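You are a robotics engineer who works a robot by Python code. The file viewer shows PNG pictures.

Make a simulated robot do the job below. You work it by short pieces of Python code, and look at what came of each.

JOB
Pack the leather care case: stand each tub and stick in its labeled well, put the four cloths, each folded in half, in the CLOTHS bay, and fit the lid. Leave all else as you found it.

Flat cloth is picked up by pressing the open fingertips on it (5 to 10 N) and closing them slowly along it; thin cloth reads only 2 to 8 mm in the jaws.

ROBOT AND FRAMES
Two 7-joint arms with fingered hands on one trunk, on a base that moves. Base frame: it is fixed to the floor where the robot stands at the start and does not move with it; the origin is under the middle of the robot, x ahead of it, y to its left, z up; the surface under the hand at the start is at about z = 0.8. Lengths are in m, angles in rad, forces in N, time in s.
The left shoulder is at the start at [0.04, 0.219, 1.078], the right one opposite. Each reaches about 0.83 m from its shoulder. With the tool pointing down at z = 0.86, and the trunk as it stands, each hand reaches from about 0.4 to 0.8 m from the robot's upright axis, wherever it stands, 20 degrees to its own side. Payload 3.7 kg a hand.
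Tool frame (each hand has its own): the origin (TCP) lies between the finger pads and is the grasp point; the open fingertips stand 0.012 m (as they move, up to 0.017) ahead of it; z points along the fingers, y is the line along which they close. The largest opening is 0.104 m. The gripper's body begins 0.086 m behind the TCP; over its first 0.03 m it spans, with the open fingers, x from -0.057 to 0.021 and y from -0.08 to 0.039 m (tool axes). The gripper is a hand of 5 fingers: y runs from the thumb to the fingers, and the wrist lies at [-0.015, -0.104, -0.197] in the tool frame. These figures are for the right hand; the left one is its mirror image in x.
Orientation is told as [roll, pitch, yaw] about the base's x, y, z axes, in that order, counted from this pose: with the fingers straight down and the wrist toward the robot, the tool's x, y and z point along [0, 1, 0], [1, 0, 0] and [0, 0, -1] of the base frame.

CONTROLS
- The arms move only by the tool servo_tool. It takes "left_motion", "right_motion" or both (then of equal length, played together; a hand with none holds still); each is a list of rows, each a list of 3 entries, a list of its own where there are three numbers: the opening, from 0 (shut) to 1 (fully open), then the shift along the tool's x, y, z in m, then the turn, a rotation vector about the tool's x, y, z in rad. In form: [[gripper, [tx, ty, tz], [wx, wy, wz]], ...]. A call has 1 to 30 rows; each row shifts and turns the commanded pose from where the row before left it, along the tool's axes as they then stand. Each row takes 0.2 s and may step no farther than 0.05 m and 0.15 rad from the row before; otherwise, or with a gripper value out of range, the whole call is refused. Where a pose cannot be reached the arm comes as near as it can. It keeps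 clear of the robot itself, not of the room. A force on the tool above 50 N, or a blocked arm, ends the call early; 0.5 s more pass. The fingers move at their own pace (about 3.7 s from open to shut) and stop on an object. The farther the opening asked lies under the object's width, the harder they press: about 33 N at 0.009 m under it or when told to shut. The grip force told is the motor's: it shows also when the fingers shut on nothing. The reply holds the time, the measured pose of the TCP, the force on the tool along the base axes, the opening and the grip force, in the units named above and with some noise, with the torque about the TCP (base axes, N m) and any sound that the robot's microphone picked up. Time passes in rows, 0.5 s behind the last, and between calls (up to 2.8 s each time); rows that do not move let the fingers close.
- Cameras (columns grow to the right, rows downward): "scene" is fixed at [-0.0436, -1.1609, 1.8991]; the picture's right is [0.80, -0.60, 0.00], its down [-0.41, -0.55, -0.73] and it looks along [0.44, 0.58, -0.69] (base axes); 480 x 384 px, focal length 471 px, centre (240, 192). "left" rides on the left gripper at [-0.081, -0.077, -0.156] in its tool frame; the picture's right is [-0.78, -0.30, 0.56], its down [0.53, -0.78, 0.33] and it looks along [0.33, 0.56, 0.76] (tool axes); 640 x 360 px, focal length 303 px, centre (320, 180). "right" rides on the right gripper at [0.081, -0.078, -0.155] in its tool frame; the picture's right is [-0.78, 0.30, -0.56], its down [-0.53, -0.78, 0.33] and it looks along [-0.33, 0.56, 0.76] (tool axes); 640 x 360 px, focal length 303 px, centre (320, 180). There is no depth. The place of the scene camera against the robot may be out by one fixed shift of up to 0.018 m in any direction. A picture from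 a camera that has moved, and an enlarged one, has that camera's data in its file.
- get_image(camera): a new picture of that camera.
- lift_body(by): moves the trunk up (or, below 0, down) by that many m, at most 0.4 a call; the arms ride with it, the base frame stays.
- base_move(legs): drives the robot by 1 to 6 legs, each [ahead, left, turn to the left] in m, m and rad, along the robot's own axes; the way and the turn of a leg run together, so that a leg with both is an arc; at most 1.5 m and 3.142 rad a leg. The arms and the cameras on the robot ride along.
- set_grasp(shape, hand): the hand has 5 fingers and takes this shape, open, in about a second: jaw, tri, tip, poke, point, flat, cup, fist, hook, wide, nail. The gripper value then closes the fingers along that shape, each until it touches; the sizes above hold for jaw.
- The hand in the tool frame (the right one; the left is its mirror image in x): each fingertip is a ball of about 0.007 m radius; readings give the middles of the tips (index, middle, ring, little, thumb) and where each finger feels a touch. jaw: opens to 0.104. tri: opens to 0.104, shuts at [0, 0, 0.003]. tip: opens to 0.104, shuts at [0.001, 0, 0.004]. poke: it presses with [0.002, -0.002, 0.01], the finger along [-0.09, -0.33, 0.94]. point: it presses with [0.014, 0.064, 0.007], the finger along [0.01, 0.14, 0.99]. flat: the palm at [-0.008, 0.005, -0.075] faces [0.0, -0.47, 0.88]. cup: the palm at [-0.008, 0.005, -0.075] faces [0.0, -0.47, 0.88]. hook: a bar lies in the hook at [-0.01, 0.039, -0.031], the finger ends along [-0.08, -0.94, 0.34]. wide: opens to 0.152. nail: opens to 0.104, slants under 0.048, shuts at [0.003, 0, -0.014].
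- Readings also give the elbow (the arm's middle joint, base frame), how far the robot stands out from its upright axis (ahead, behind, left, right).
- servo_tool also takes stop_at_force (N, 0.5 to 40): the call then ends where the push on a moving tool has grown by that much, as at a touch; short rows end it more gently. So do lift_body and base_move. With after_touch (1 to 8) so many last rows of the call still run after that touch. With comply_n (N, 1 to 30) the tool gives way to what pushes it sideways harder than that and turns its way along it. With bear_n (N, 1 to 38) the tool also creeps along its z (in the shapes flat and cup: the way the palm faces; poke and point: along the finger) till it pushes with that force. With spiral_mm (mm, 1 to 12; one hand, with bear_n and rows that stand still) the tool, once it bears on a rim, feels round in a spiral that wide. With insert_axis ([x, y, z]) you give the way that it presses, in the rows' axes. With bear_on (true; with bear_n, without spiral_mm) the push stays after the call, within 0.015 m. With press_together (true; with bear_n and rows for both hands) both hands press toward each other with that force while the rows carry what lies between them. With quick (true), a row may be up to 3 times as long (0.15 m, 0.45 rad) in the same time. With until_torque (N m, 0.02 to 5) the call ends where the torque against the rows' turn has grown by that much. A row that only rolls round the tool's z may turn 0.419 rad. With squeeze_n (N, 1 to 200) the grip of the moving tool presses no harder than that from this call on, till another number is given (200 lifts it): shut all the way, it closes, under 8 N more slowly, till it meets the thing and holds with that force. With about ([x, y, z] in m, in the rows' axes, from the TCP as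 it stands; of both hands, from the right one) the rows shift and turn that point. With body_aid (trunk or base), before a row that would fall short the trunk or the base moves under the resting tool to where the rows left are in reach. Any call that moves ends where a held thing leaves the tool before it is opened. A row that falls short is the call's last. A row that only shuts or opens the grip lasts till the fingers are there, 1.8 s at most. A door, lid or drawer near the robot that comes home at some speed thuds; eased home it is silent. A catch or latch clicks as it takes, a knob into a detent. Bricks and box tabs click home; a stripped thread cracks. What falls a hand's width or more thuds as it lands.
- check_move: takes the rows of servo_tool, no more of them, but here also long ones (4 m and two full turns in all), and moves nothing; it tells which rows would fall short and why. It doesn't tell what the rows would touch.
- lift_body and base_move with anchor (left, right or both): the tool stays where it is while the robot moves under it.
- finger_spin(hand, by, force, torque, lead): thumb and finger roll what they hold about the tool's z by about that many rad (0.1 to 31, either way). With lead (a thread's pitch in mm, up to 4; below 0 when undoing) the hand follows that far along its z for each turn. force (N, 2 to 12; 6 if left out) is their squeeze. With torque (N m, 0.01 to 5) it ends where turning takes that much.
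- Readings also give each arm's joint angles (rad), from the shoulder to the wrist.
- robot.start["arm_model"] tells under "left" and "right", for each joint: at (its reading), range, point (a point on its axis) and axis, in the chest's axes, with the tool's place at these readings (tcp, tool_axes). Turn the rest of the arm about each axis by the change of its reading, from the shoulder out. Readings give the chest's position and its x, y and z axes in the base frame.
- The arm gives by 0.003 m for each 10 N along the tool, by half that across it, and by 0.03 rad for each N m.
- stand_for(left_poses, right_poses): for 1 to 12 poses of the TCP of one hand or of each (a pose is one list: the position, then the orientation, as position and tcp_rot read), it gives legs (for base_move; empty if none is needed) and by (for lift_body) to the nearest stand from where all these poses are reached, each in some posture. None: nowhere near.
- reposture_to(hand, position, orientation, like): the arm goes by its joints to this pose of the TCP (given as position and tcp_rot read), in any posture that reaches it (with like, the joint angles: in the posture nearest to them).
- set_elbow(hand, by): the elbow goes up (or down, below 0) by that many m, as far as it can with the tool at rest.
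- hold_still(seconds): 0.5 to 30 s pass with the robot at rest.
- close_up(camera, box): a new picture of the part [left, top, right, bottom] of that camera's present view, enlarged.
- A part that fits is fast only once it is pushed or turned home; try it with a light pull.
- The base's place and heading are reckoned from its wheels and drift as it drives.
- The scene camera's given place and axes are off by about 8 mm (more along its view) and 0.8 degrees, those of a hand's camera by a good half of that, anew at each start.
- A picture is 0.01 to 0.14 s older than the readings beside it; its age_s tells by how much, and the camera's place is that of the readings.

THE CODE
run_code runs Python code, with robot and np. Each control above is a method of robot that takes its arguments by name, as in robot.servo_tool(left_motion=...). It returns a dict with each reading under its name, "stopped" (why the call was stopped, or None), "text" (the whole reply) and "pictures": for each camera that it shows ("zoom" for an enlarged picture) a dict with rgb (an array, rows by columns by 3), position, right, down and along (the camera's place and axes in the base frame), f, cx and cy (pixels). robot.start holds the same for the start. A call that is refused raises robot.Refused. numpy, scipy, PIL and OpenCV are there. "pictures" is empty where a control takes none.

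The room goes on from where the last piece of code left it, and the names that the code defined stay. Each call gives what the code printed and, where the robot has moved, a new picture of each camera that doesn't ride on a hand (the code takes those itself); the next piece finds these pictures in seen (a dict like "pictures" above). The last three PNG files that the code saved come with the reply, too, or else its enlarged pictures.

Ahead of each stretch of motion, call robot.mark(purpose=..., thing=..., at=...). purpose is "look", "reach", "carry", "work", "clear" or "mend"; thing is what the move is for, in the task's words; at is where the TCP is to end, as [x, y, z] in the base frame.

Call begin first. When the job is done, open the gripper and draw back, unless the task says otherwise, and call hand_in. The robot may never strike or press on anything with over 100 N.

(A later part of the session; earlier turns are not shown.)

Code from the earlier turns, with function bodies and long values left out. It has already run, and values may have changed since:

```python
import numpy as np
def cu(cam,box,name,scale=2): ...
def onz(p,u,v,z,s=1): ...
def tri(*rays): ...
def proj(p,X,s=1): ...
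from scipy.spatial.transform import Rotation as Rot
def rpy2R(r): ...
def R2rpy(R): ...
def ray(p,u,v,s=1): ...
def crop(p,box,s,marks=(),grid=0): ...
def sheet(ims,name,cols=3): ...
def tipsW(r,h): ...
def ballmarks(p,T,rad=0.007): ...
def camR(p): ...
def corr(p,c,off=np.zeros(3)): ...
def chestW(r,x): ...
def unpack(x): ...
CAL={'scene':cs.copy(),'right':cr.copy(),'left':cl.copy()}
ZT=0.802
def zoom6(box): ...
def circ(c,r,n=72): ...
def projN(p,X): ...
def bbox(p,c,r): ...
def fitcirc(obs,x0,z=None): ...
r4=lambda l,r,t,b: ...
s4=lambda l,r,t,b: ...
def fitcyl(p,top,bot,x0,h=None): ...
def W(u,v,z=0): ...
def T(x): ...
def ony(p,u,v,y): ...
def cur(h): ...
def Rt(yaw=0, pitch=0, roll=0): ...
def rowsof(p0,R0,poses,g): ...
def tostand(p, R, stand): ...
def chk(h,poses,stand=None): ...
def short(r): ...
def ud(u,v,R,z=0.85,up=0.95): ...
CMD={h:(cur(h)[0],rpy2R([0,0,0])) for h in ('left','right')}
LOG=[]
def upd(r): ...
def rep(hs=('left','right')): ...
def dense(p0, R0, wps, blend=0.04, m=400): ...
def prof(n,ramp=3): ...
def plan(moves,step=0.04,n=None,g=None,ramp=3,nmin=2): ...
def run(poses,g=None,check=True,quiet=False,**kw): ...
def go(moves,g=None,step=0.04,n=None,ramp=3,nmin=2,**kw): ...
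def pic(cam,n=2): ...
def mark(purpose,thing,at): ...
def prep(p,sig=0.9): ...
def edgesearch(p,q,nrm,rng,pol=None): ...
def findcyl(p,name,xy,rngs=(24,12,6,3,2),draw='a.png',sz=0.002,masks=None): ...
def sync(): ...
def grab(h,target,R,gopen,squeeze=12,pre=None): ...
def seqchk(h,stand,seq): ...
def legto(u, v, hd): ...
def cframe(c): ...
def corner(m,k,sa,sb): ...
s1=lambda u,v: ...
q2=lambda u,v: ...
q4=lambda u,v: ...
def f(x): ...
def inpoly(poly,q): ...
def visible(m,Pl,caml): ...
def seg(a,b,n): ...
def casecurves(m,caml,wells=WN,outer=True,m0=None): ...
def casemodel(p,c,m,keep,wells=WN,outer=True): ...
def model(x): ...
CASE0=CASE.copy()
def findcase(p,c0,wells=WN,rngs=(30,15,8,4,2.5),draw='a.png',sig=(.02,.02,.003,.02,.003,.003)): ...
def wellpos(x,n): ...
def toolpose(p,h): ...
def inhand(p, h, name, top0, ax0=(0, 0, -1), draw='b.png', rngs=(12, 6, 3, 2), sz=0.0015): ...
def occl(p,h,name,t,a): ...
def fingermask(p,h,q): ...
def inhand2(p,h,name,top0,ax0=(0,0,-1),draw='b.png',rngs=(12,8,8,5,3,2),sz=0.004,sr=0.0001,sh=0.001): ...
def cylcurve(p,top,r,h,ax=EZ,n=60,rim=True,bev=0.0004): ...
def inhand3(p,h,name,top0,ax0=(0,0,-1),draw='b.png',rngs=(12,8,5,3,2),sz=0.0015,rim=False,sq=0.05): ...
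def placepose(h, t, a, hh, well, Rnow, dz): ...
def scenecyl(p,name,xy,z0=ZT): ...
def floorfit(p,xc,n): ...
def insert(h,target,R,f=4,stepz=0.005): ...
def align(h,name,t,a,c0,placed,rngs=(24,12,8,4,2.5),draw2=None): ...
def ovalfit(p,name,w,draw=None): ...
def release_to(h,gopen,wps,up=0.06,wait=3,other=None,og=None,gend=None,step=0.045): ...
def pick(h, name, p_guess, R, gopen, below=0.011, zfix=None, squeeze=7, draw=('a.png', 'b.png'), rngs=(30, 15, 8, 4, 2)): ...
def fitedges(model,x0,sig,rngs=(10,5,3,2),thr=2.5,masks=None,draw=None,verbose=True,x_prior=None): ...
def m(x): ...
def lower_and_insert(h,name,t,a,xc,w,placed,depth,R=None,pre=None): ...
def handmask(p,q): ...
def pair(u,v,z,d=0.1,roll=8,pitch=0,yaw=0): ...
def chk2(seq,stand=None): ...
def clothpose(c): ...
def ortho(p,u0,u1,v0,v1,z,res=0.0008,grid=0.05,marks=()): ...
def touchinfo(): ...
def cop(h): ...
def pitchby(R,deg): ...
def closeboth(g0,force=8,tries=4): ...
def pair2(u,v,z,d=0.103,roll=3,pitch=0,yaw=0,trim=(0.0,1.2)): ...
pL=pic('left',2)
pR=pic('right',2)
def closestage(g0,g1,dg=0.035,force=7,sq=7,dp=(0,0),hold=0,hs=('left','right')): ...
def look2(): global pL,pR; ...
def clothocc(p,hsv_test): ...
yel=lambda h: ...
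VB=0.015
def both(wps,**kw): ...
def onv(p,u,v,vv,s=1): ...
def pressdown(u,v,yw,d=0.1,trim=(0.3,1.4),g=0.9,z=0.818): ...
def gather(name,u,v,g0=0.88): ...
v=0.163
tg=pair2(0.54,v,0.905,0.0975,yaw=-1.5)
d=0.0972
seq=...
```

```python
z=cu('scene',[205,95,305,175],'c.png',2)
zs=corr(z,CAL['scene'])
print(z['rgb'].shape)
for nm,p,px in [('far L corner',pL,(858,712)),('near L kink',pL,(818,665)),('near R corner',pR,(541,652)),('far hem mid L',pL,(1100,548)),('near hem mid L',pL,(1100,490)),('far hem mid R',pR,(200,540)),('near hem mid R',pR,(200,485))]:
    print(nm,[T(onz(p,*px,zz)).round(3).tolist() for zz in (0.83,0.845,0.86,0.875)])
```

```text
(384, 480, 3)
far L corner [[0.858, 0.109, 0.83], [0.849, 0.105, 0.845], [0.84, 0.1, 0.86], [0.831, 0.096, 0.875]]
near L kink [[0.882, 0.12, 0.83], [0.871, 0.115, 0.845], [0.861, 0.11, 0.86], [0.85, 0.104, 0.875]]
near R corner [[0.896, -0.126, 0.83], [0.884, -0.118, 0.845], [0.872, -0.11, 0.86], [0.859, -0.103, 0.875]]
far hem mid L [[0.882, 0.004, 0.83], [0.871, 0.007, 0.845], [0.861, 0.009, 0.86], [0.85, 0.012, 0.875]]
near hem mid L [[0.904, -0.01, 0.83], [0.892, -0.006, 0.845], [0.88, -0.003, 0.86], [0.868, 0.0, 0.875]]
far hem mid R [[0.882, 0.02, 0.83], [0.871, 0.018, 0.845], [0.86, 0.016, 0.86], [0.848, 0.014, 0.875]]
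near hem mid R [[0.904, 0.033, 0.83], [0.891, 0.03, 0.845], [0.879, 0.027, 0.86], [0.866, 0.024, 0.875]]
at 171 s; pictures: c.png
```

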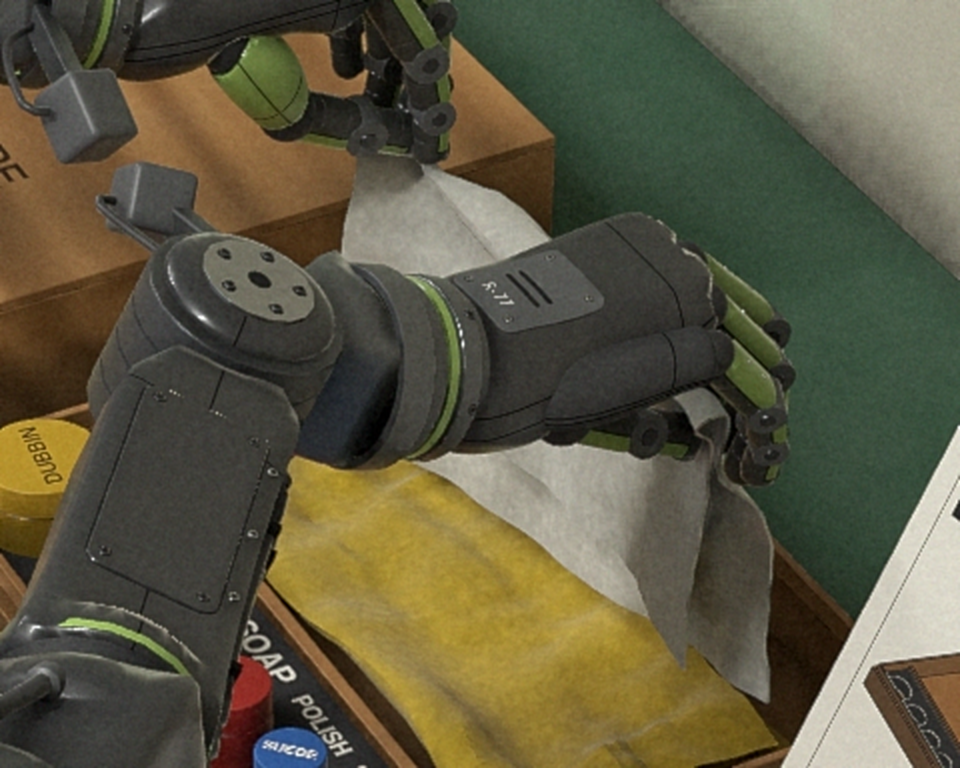

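```python
x,e=tri(ray(zs,683,667,2),ray(pR,541,652)); print('near R',T(x).round(4),e)
print('far R',[T(onz(zs,768/2,703/2,zz)).round(3).tolist() for zz in (0.82,0.83,0.845,0.86)])
print('yellow far-right corner',[T(onz(zs,776/2,746/2,zz)).round(3).tolist() for zz in (0.812,0.82)])
for h in ('left','right'): print(h,T(cur(h)[0]).round(4))
# index tip seen in the scene camera
print(proj(zs,cur('right')[0]),proj(zs,cur('left')[0]))
a=cu('left',[300,250,500,360],'a.png',2)
b=cu('right',[160,230,360,360],'b.png',2)
```

```text
near R [ 0.8601 -0.1036  0.8731] [0.0006323652787927942, 0.0006323652787928182]
far R [[0.912, -0.083, 0.82], [0.905, -0.093, 0.83], [0.895, -0.107, 0.845], [0.885, -0.122, 0.86]]
yellow far-right corner [[0.907, -0.097, 0.812], [0.902, -0.105, 0.82]]
left [0.8611 0.1093 0.963 ]
right [ 0.8622 -0.0853  0.9631]
[338.2726 216.2022] [202.4196  77.3199]
at 171 s; pictures: a.png, b.png
```

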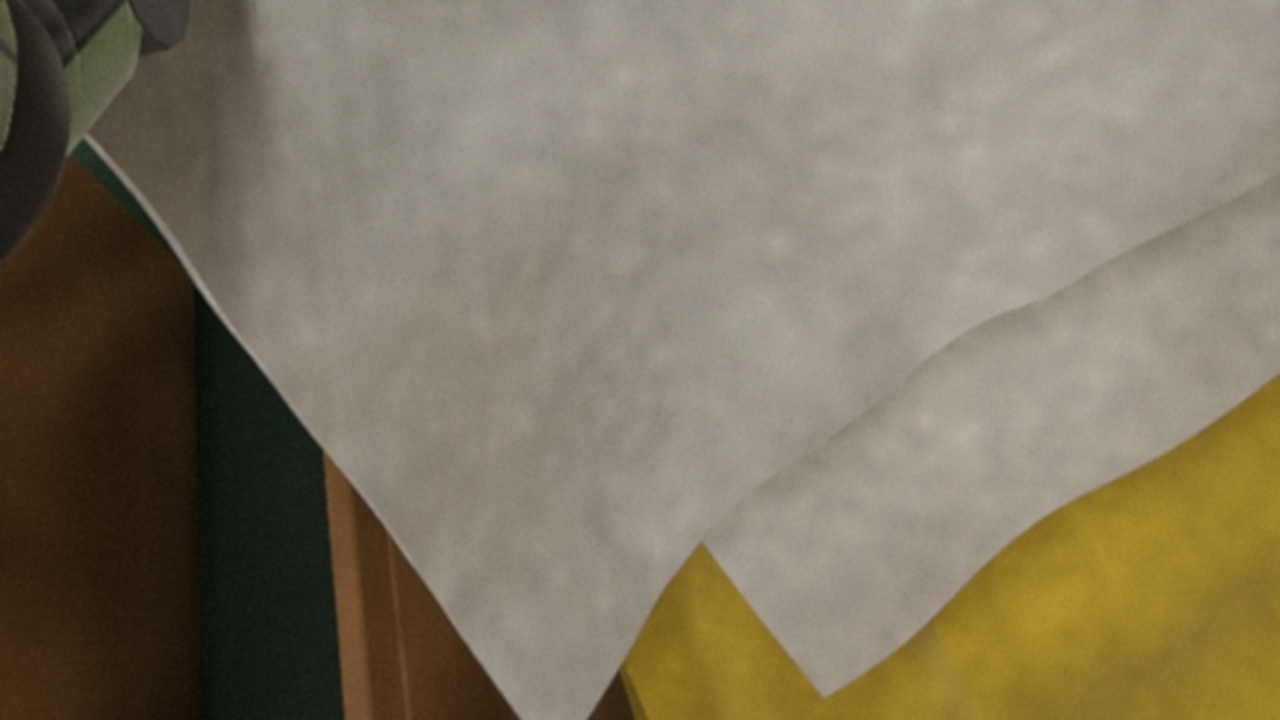

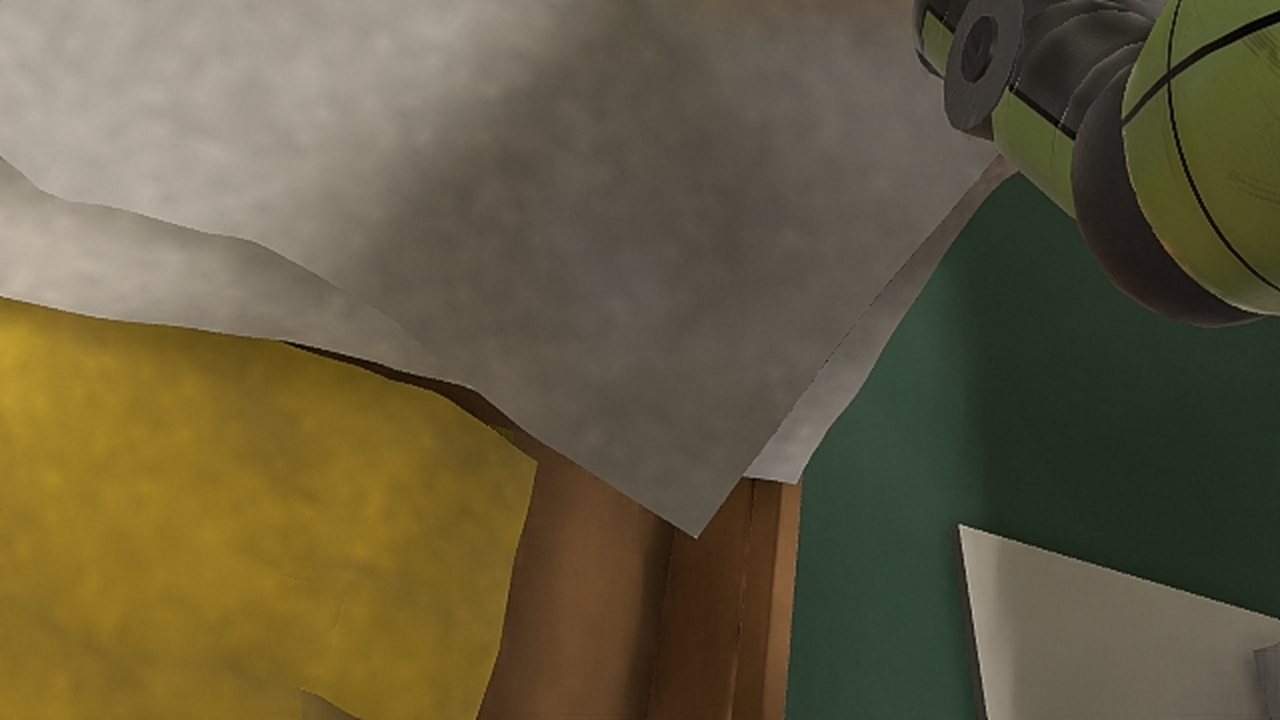

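```python
bz=corr(b,CAL['right']); az=corr(a,CAL['left'])
x,e=tri(ray(zs,768,703,2),ray(bz,797,484,2)); print('far R',T(x).round(4),e)
x,e=tri(ray(zs,683,667,2),ray(bz,697,538,2)); print('near R',T(x).round(4),e)
x,e=tri(ray(zs,776,746,2),ray(bz,538,462,2)); print('yellow FR',T(x).round(4),e)
sheet([ortho(p,0.75,1.0,-0.17,0.2,0.85,0.0006) for p in (pL,pR)],'c.png',2)
```

```text
far R [ 0.8833 -0.1245  0.8627] [0.0004313373682165891, 0.0004313373682165609]
near R [ 0.8597 -0.1037  0.8729] [0.00024174497450208133, 0.00024174497450228852]
yellow FR [ 0.906  -0.1004  0.8158] [0.0011487249263939924, 0.001148724926393791]
at 171 s; pictures: c.png
```

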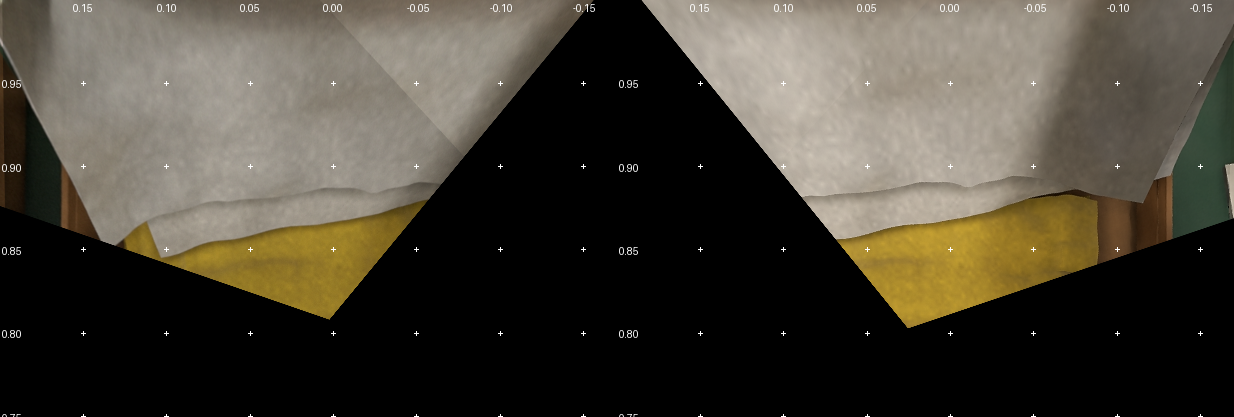

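```python
def duo(L,R,vc,D,pitch,yaw=0,roll=3):
    # L,R=(u,z); D = distance between the pinches
    dv=np.sqrt(D**2-(L[0]-R[0])**2-(L[1]-R[1])**2)/2
    o=pair2(0.8,vc,0.9,dv,roll,pitch,yaw)
    return {'left':(W(L[0],vc+dv,L[1]),o['left'][1]),'right':(W(R[0],vc-dv,R[1]),o['right'][1])}
D=0.1944
seq=[duo((.89,.964),(.89,.942),.010,D,30),duo((.925,.962),(.922,.936),.009,D,30),duo((.925,.945),(.926,.918),.009,D,29.5),duo((.917,.927),(.921,.905),.009,D,29),
     duo((.885,.917),(.895,.897),.010,D,28,1),duo((.852,.897),(.87,.884),.011,D,28,2),duo((.826,.868),(.846,.865),.012,D,28,3)]
print(chk2(seq))
sync()
r=go({h:[(w[h][0],w[h][1],0.012) for w in seq] for h in ('left','right')},g={'left':0,'right':0},step=0.012)
touchinfo()
look2()
z=cu('scene',[185,105,305,201],'c.png',2)
```

```text
ok
left T [0.8261 0.1084 0.8687] err [ 0.1 -0.3  0.7] [ 0.001 -0.001  0.002] F [-0.2, -0.7, -0.2] w 0.0041 ff 20.4 elb [0.4619 0.3578 0.973 ] q [1.18, 0.447, -1.265, 1.506, 0.185, -1.108, 1.262]
right T [ 0.8465 -0.0849  0.8651] err [ 0.5 -0.3  0.1] [-0.001 -0.008 -0.005] F [-0.1, 0.8, -0.1] w 0.0078 ff 19.9 elb [ 0.4701 -0.3369  1.043 ] q [1.45, 0.51, -1.691, 1.429, -2.85, 0.827, -1.634]
t 174.8 stopped None base [0.1532, -0.0011, -0.174] chest z 1.0793
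left tips [-0.0056, 0.0082, 0.0038] [0.0113, 0.0086, 0.0012] [0.0011, 0.0063, -0.0024] touch None meanF None
right tips [0.0072, 0.0123, 0.0041] [-0.0116, 0.0119, 0.0037] [0.0006, 0.0, 0.0003] touch None meanF None
at 177 s; pictures: scene, a.png, b.png, c.png
```

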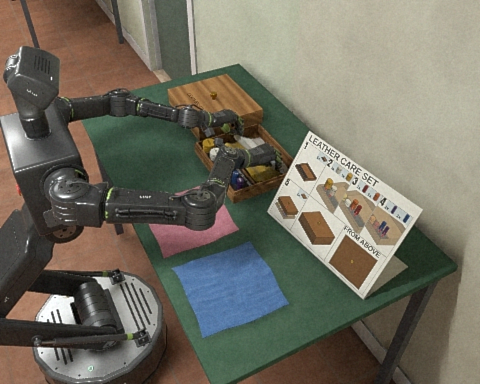

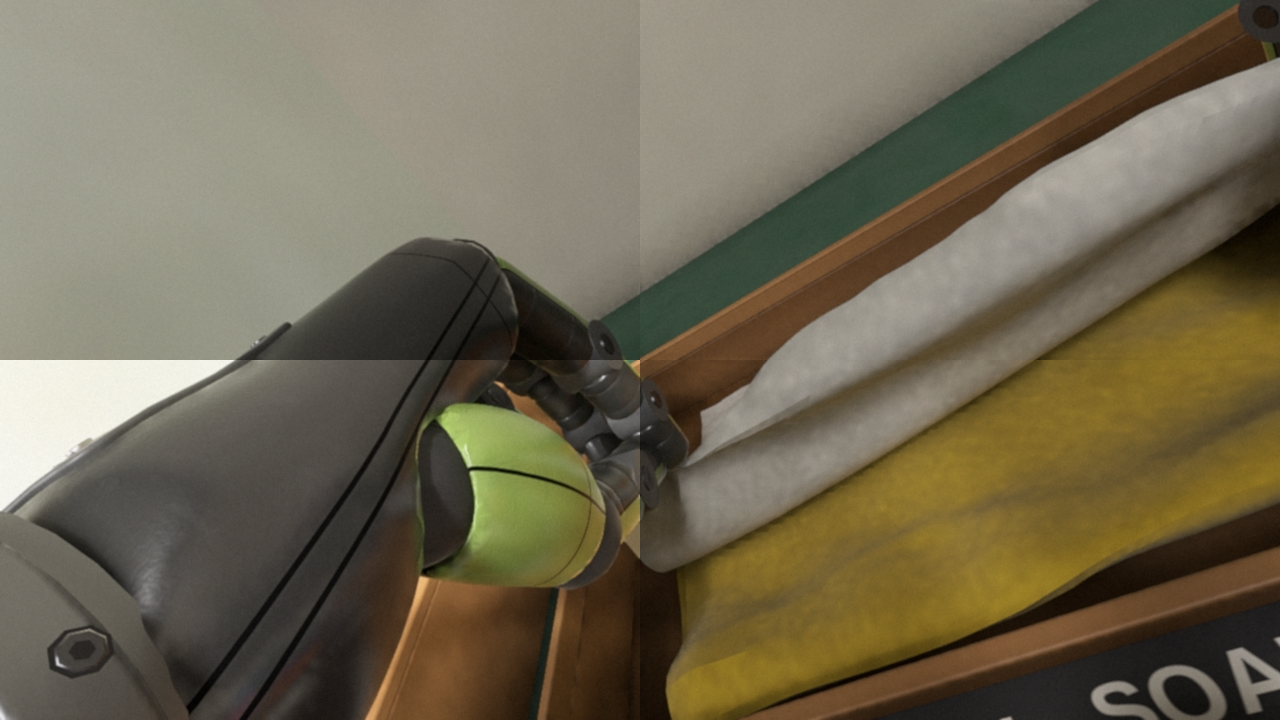

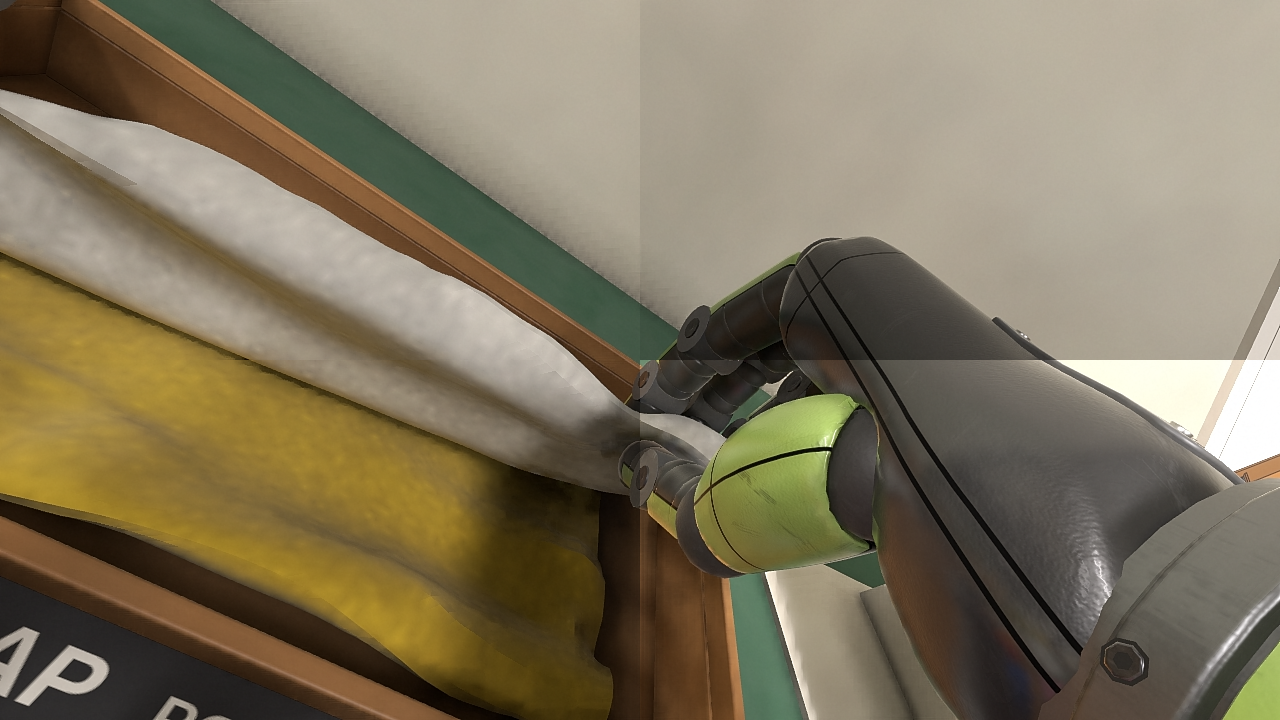

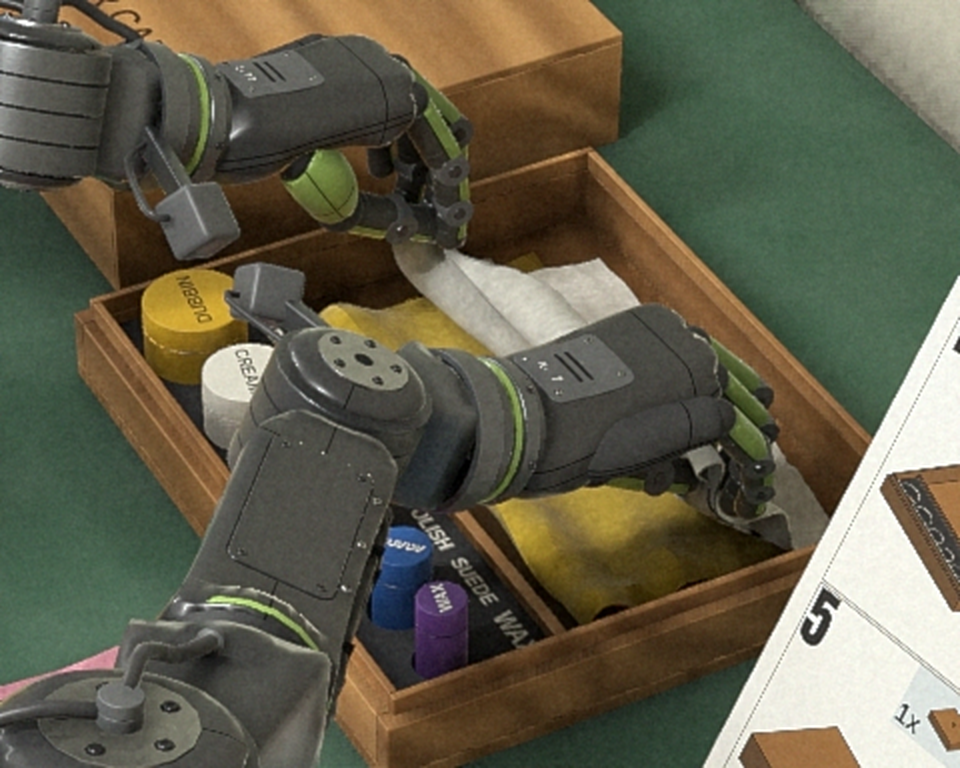

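```python
zs=corr(z,CAL['scene'])
x,e=tri(ray(zs,600,258,2),ray(pL,702,410)); print('far L',T(x).round(4),e)
print([T(onz(zs,600/2,258/2,zz)).round(3).tolist() for zz in (0.812,0.82,0.83)])
print('yellow FL',[T(onz(zs,535/2,253/2,zz)).round(3).tolist() for zz in (0.812,0.82)])
sheet([ortho(p,0.74,0.98,-0.17,0.2,0.82,0.0006) for p in (pL,pR,zs)],'c.png',2)
```

```text
far L [0.9242 0.1184 0.8189] [0.0009745630983424512, 0.0009745630983424632]
[[0.93, 0.128, 0.812], [0.924, 0.119, 0.82], [0.917, 0.107, 0.83]]
yellow FL [[0.904, 0.146, 0.812], [0.899, 0.136, 0.82]]
at 177 s; pictures: c.png
```

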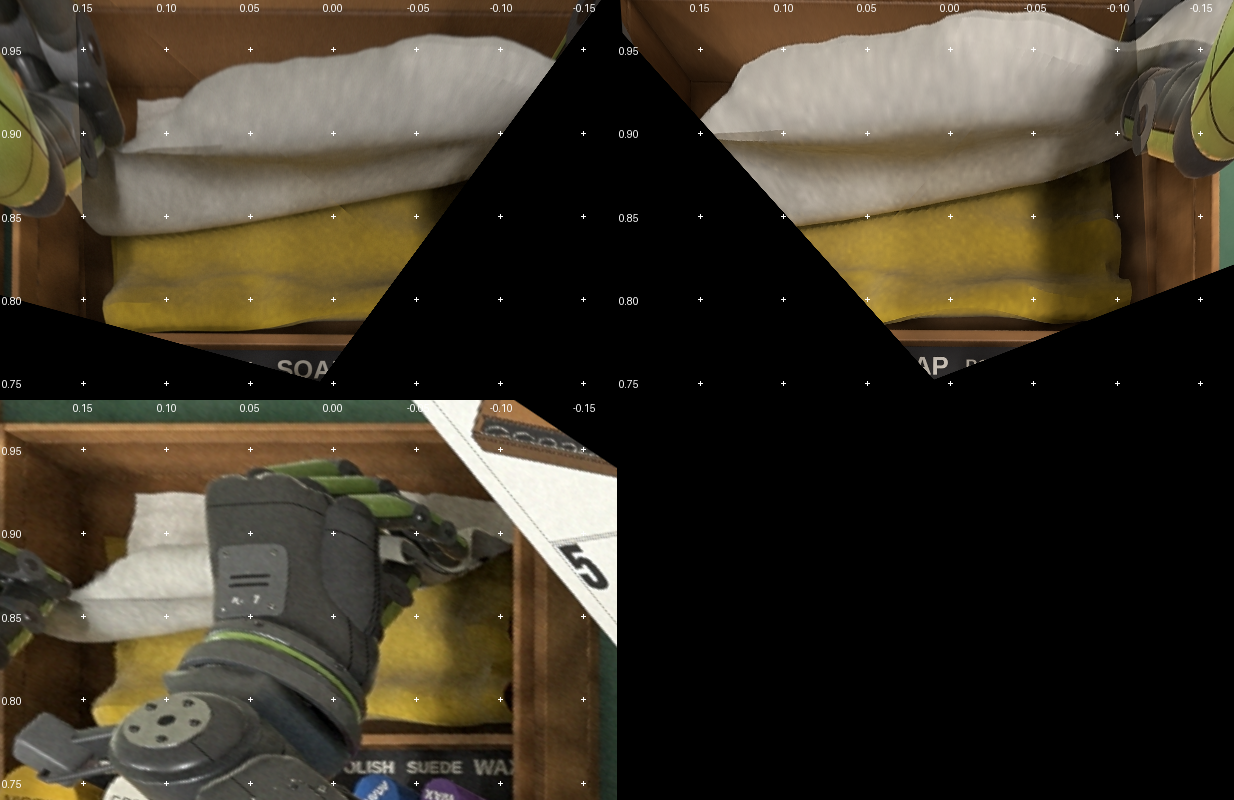

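```python
sync()
e=duo((.812,.864),(.828,.859),.012,D,28,3)
r=go({h:[e[h]] for h in e},g={'left':0,'right':0},step=0.008,ramp=2)
mark('clear','white cloth',W(0.76,VB,0.935))
w1=duo((.797,.876),(.808,.872),.012,D,27,2); w2=pair2(.76,VB-0.003,.935,0.099,3,20)
P=plan({h:[(w1[h][0],w1[h][1],0.02),w2[h]] for h in e},step=0.022)
P={h:[CMD[h]]*4+P[h] for h in P}
r=run(P,{'left':0.32,'right':0.32})
look2()
z=cu('scene',[185,105,305,201],'c.png',2)
```

```text
left T [0.8126 0.1096 0.864 ] err [ 0.7  0.7 -0. ] [ 0.001 -0.     0.002] F [-0.3, -0.5, -0.2] w 0.0041 ff 20.3 elb [0.4563 0.3652 0.9678] q [1.155, 0.469, -1.264, 1.569, 0.164, -1.14, 1.279]
right T [ 0.8275 -0.0845  0.8586] err [-0.5  0.4 -0.4] [-0.002  0.006  0.004] F [0.0, 0.8, -0.2] w 0.0078 ff 20.1 elb [ 0.465  -0.3469  1.0408] q [1.442, 0.545, -1.695, 1.513, -2.862, 0.866, -1.621]
t 181.1 stopped None base [0.1532, -0.0011, -0.174] chest z 1.0793
left T [0.7601 0.1117 0.9347] err [ 0.2  0.7 -0.3] [-0.002  0.     0.002] F [-0.2, 0.2, 0.0] w 0.0326 ff 0.1 elb [0.4595 0.3879 1.009 ] q [1.295, 0.55, -1.185, 1.773, 0.503, -1.353, 1.14]
right T [ 0.76   -0.0868  0.9348] err [-0.   0.2 -0.2] [-0.001  0.004  0.005] F [-0.3, 0.0, -0.1] w 0.0323 ff 0.1 elb [ 0.4528 -0.3713  1.0941] q [1.637, 0.634, -1.642, 1.792, -2.505, 1.15, -1.738]
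t 185.0 stopped None base [0.1532, -0.0011, -0.174] chest z 1.0778
at 185 s; pictures: scene, a.png, b.png, c.png
```

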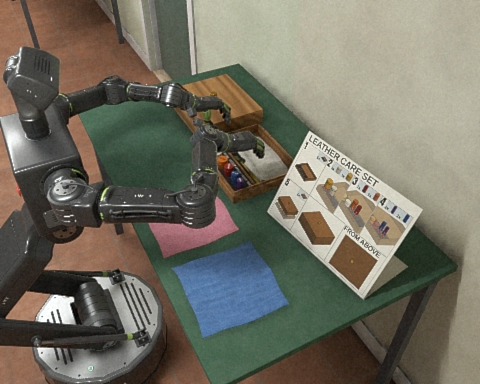

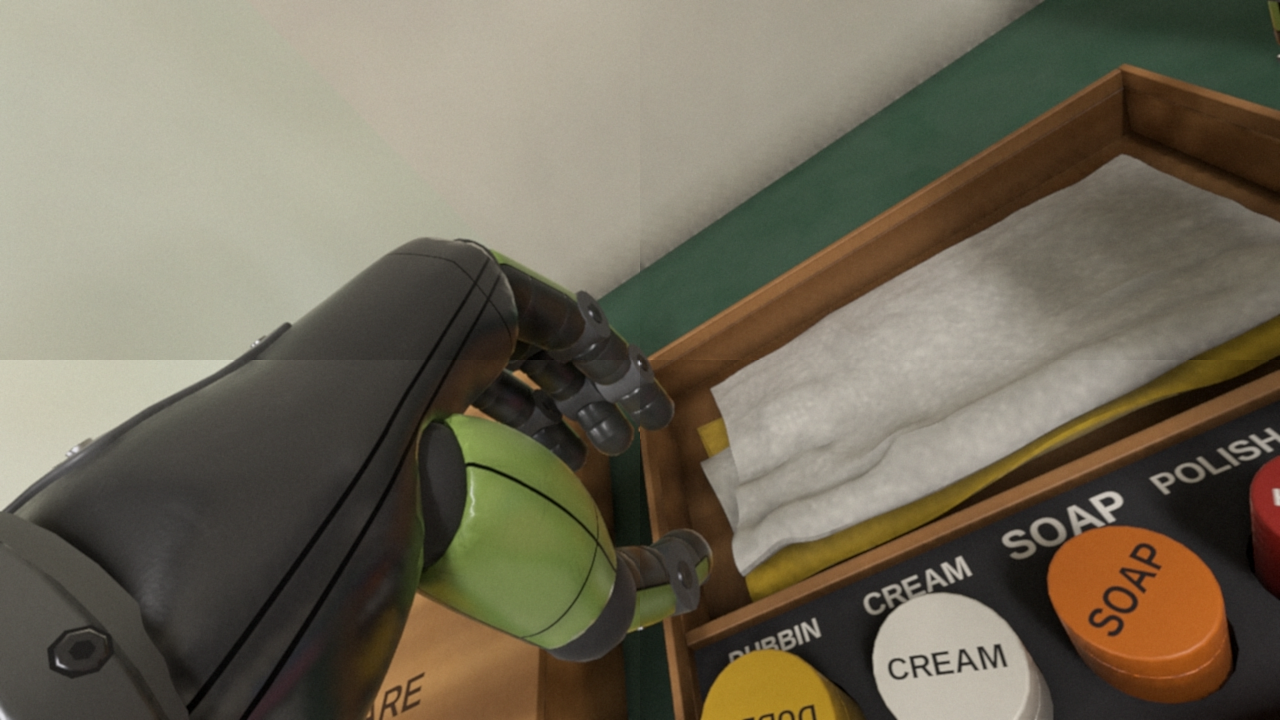

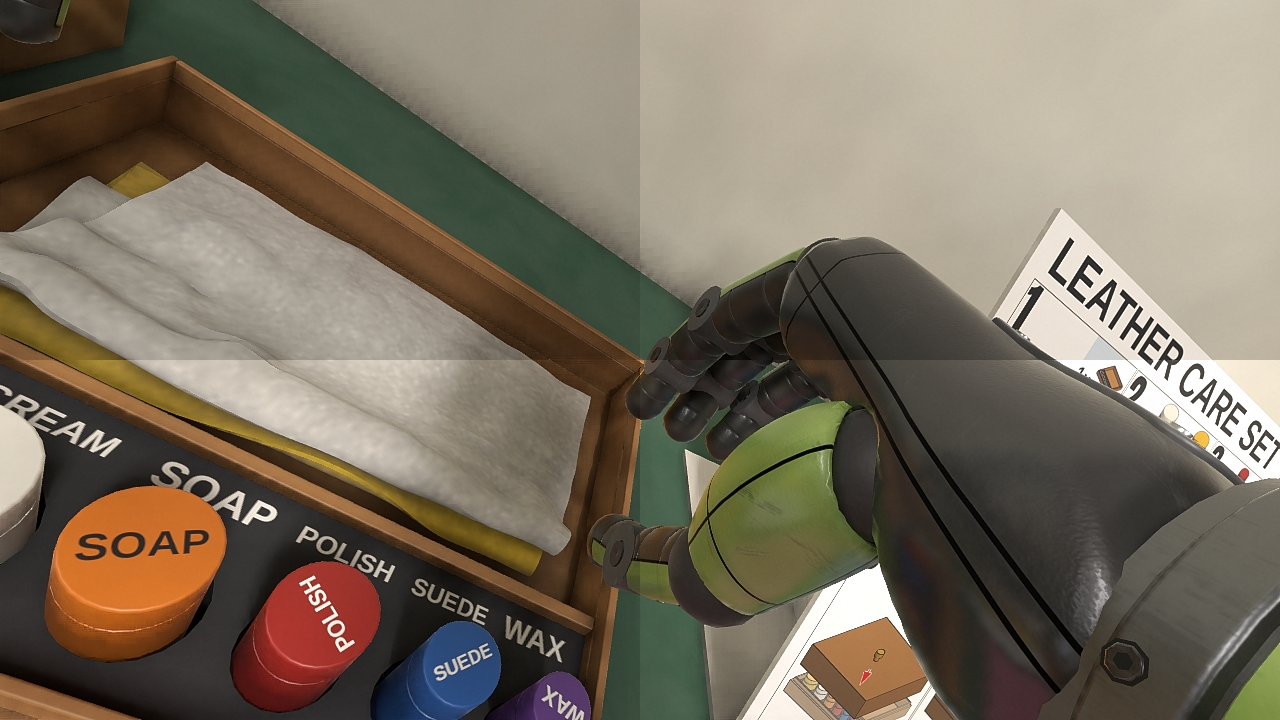

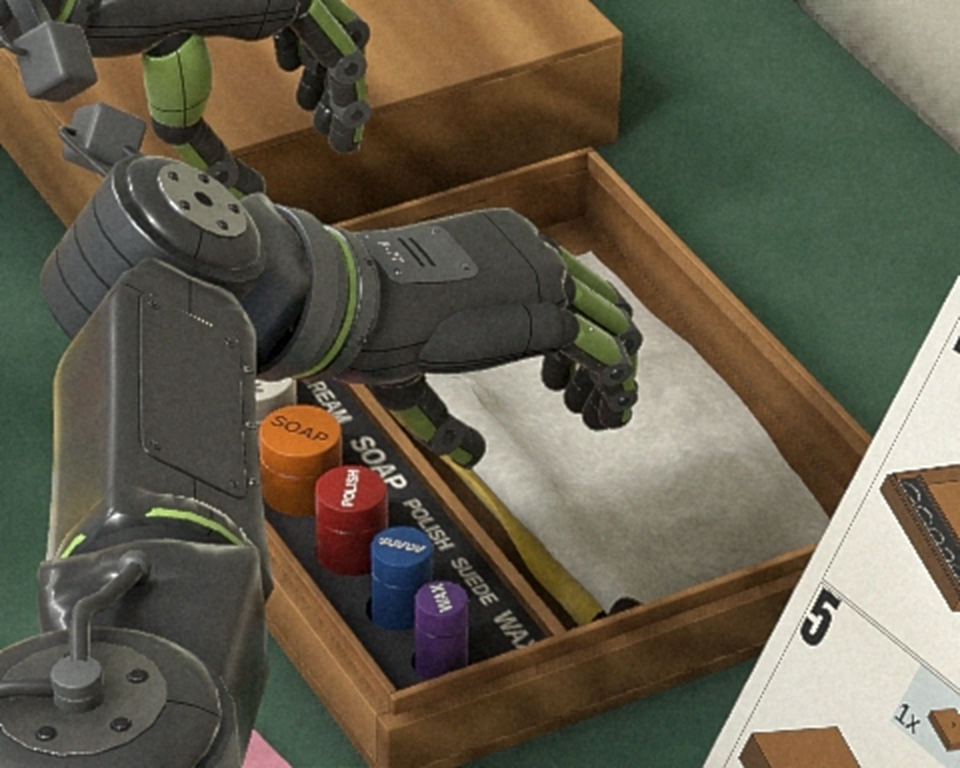

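```python
for nm,a_,b_ in [('top L corner',(712,388),(207,162)),('bottom L corner',(701,462),(90,177)),('top R corner',(1124,155),(590,397)),('yellow L',(699,427),(141,162))]:
    x,e=tri(ray(pL,*a_),ray(pR,*b_)); print(nm,T(x).round(4),np.round(e,4), T(onz(pL,*a_,0.822)).round(3),T(onz(pR,*b_,0.822)).round(3))
sheet([ortho(p,0.74,0.98,-0.17,0.2,0.825,0.0006) for p in (pL,pR)],'c.png',2)
a=cu('left',[330,170,450,310],'a.png',2)
b=cu('right',[220,180,340,300],'b.png',2)
```

```text
top L corner [0.9017 0.1195 0.8354] [0.0001 0.0001] [0.918 0.124 0.822] [0.918 0.128 0.822]
bottom L corner [0.8578 0.1385 0.8317] [0.0004 0.0004] [0.868 0.143 0.822] [0.867 0.145 0.822]
top R corner [ 0.8929 -0.1032  0.8389] [0.0004 0.0004] [ 0.912 -0.114  0.822] [ 0.914 -0.11   0.822]
yellow L [0.8792 0.1336 0.8344] [0.0005 0.0005] [0.893 0.139 0.822] [0.892 0.142 0.822]
at 185 s; pictures: c.png, a.png, b.png
```

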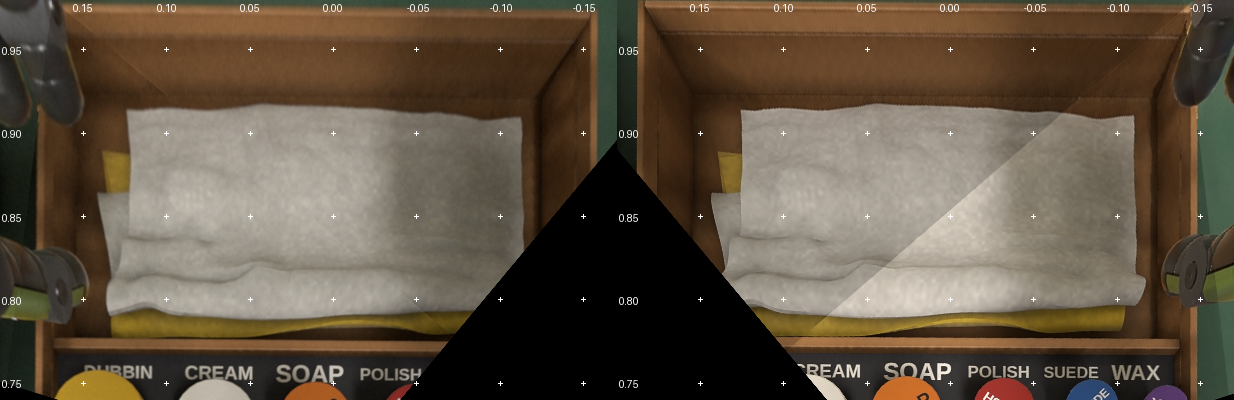

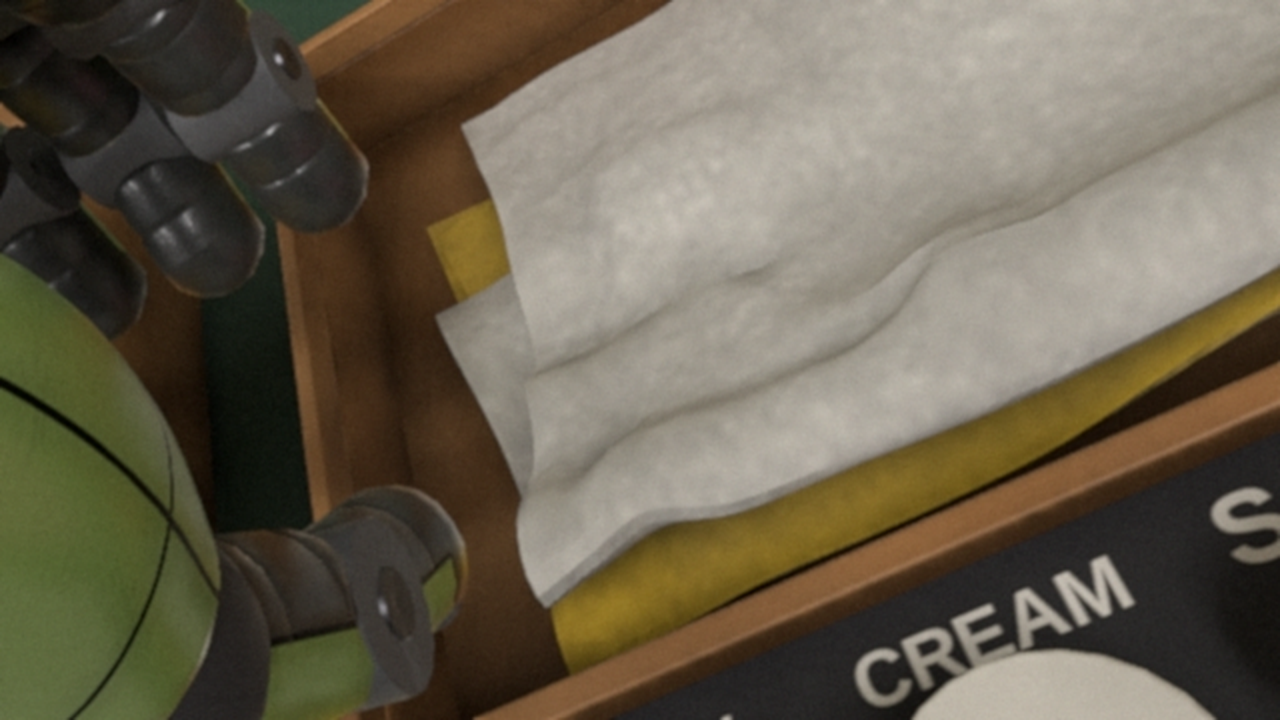

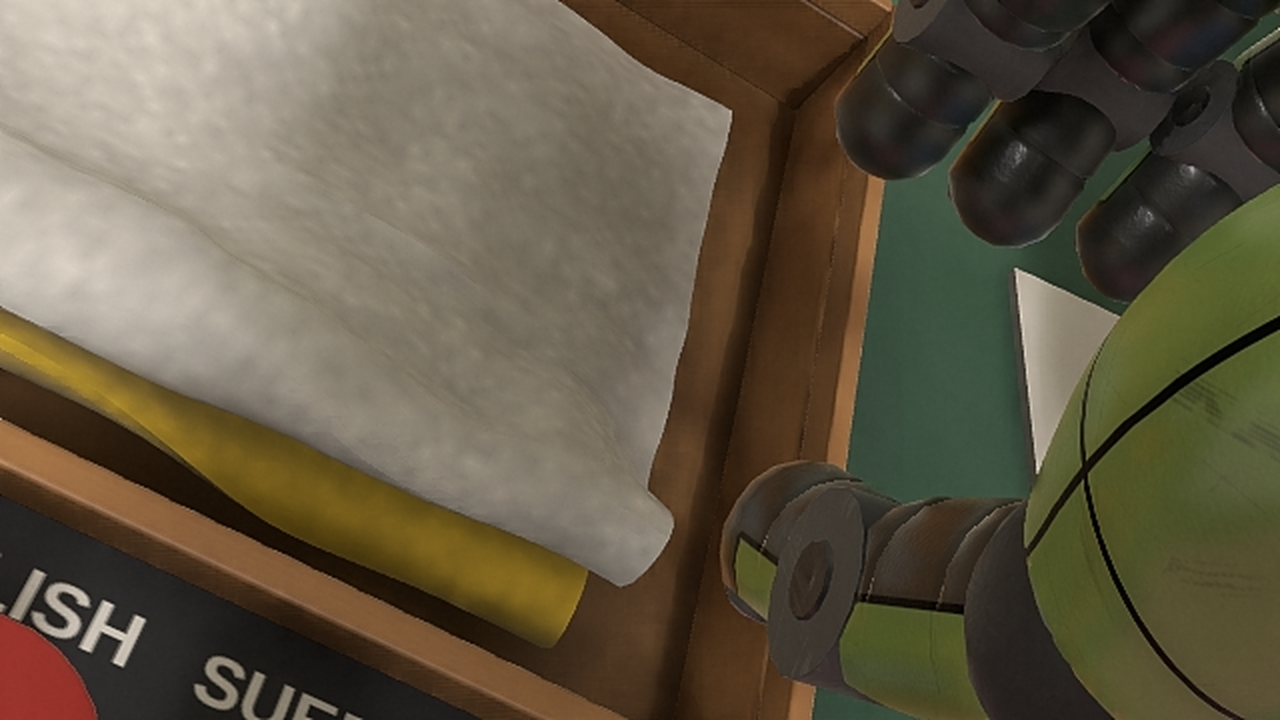

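```python
zs2=cu('scene',[228,150,288,198],'c.png',2); zs2=corr(zs2,CAL['scene'])
aL=corr(cu('left',[340,130,640,300],'a.png',2),CAL['left'])
bR=corr(cu('right',[0,70,300,290],'b.png',2),CAL['right'])
```

```text
at 185 s; pictures: c.png, a.png, b.png
```

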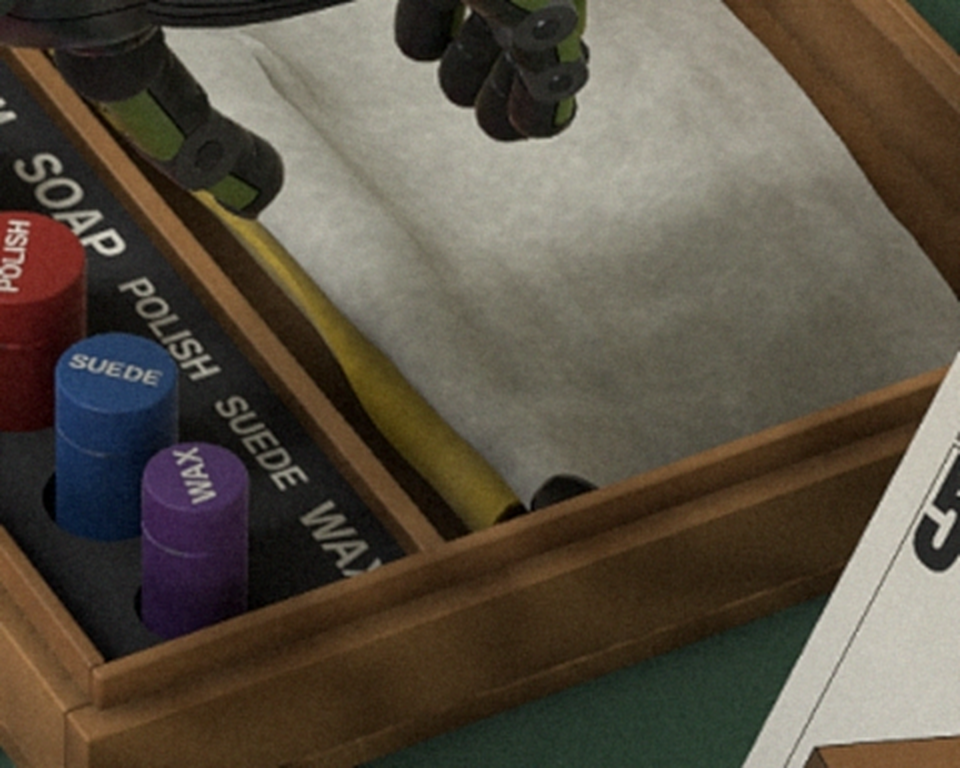

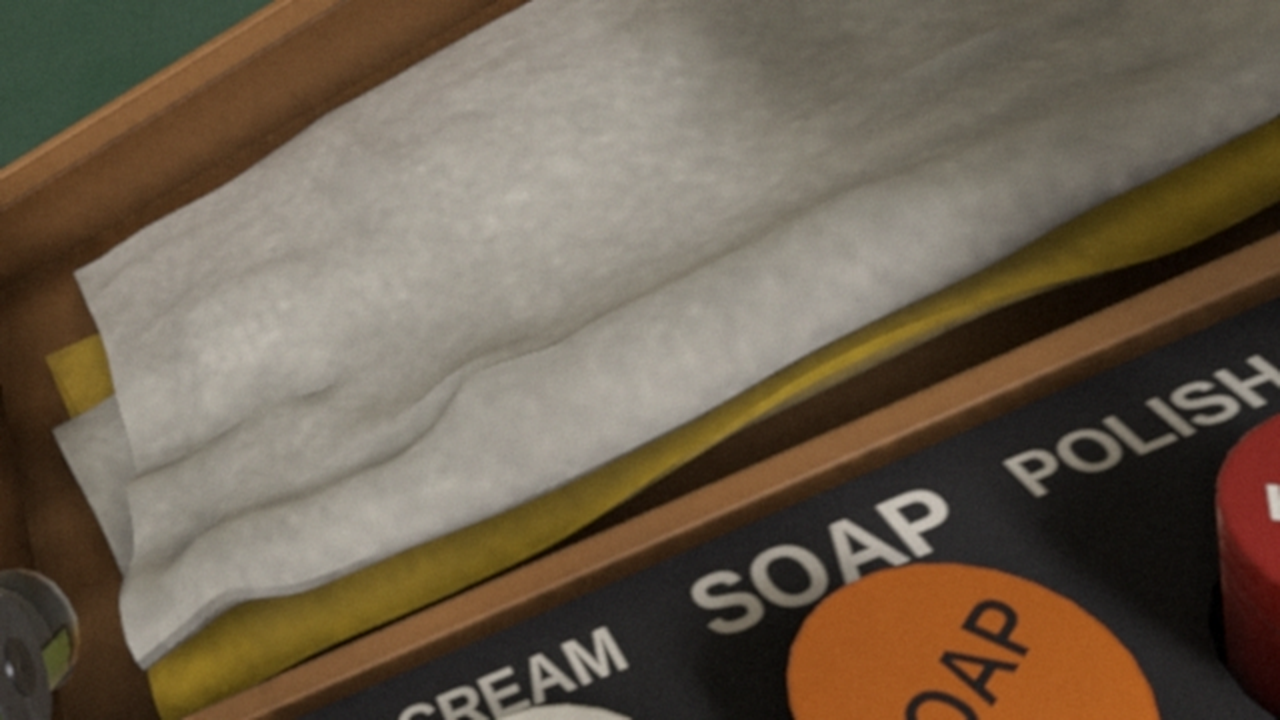

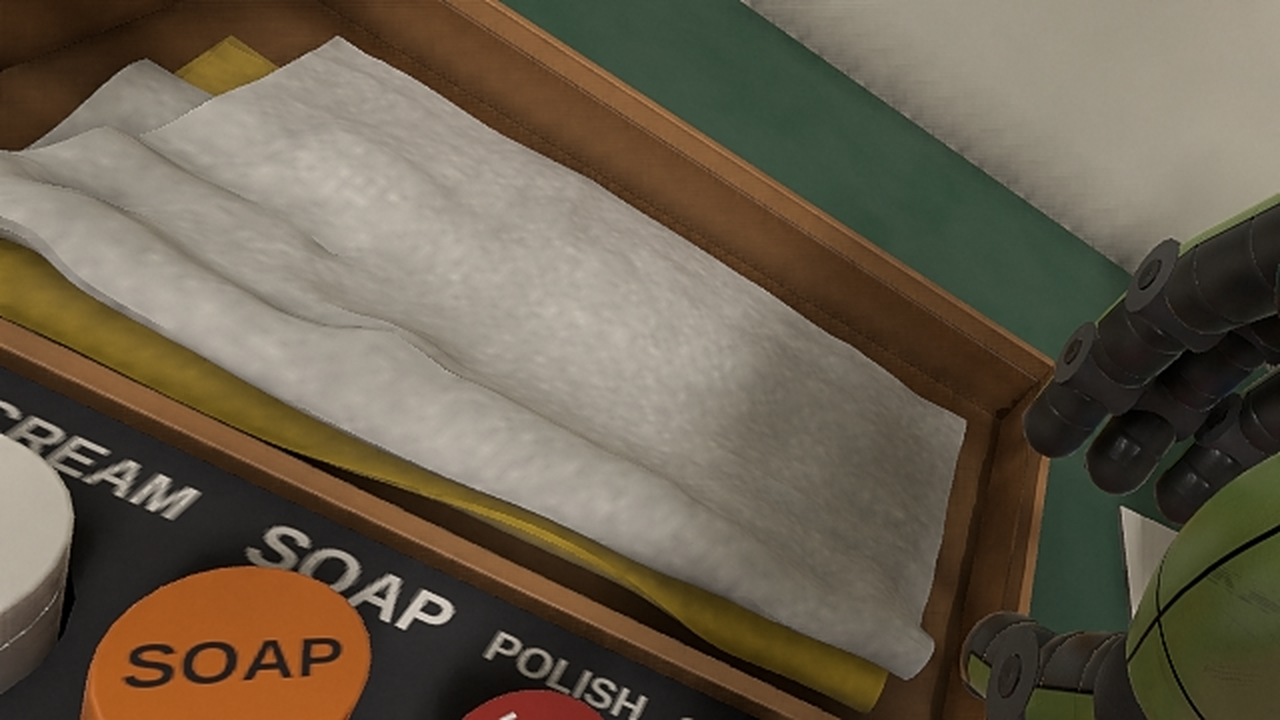

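```python
cT=np.r_[W(0.811,0.015,ZT),CASE0[3]]
xL=findcase(pL,cT,wells=[],rngs=(20,12,8,4,2.5),draw='a.png'); xR=findcase(pR,cT,wells=[],rngs=(20,12,8,4,2.5),draw='b.png')
print(T(xL[:3]),xL[3:],T(xR[:3]),xR[3:])
def align(p,x,c):
    # move camera so that the case fitted at x comes to lie at c (level)
    piv=x[:3]+[0,0,0.03]; Rr=Rot.from_rotvec([x[4],x[5],0]).as_matrix(); Rz=Rot.from_euler('z',c[3]-x[3]).as_matrix()
    M=Rz@Rr.T; q=dict(p); q['position']=M@(np.array(p['position'])-piv)+c[:3]+[0,0,0.03]
    for k in ('right','down','along'): q[k]=M@np.array(p[k])
    return q
qL=align(pL,xL,cT); qR=align(pR,xR,cT)
for nm,a_,b_ in [('top L corner',(712,388),(207,162)),('bottom L corner',(701,462),(90,177)),('top R corner',(1124,155),(590,397)),('yellow L',(699,427),(141,162))]:
    x,e=tri(ray(qL,*a_),ray(qR,*b_)); print(nm,T(x).round(4),np.round(e,4))
```

```text
fit n 75 inl 73 med 0.09 x [ 0.8076 -0.1244  0.7987 -0.1793  0.0013  0.0001] sd [0.0003 0.0003 0.0004 0.0023 0.0025 0.002 ]
  quality 0.99
fit n 71 inl 46 med 0.49 x [ 0.8075 -0.1219  0.801  -0.1697  0.0001  0.0018] sd [0.0003 0.0004 0.0004 0.0032 0.0027 0.0027]
  quality 0.63
[0.817  0.0149 0.7987] [-0.1793  0.0013  0.0001] [0.8165 0.0173 0.801 ] [-0.1697  0.0001  0.0018]
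top L corner [0.9154 0.1265 0.8211] [0.0001 0.0001]
bottom L corner [0.8674 0.1462 0.8179] [0.0002 0.0002]
top R corner [ 0.9019 -0.1105  0.8292] [0.0005 0.0005]
yellow L [0.891  0.1415 0.8202] [0.0003 0.0003]
at 185 s; pictures: a.png, b.png
```

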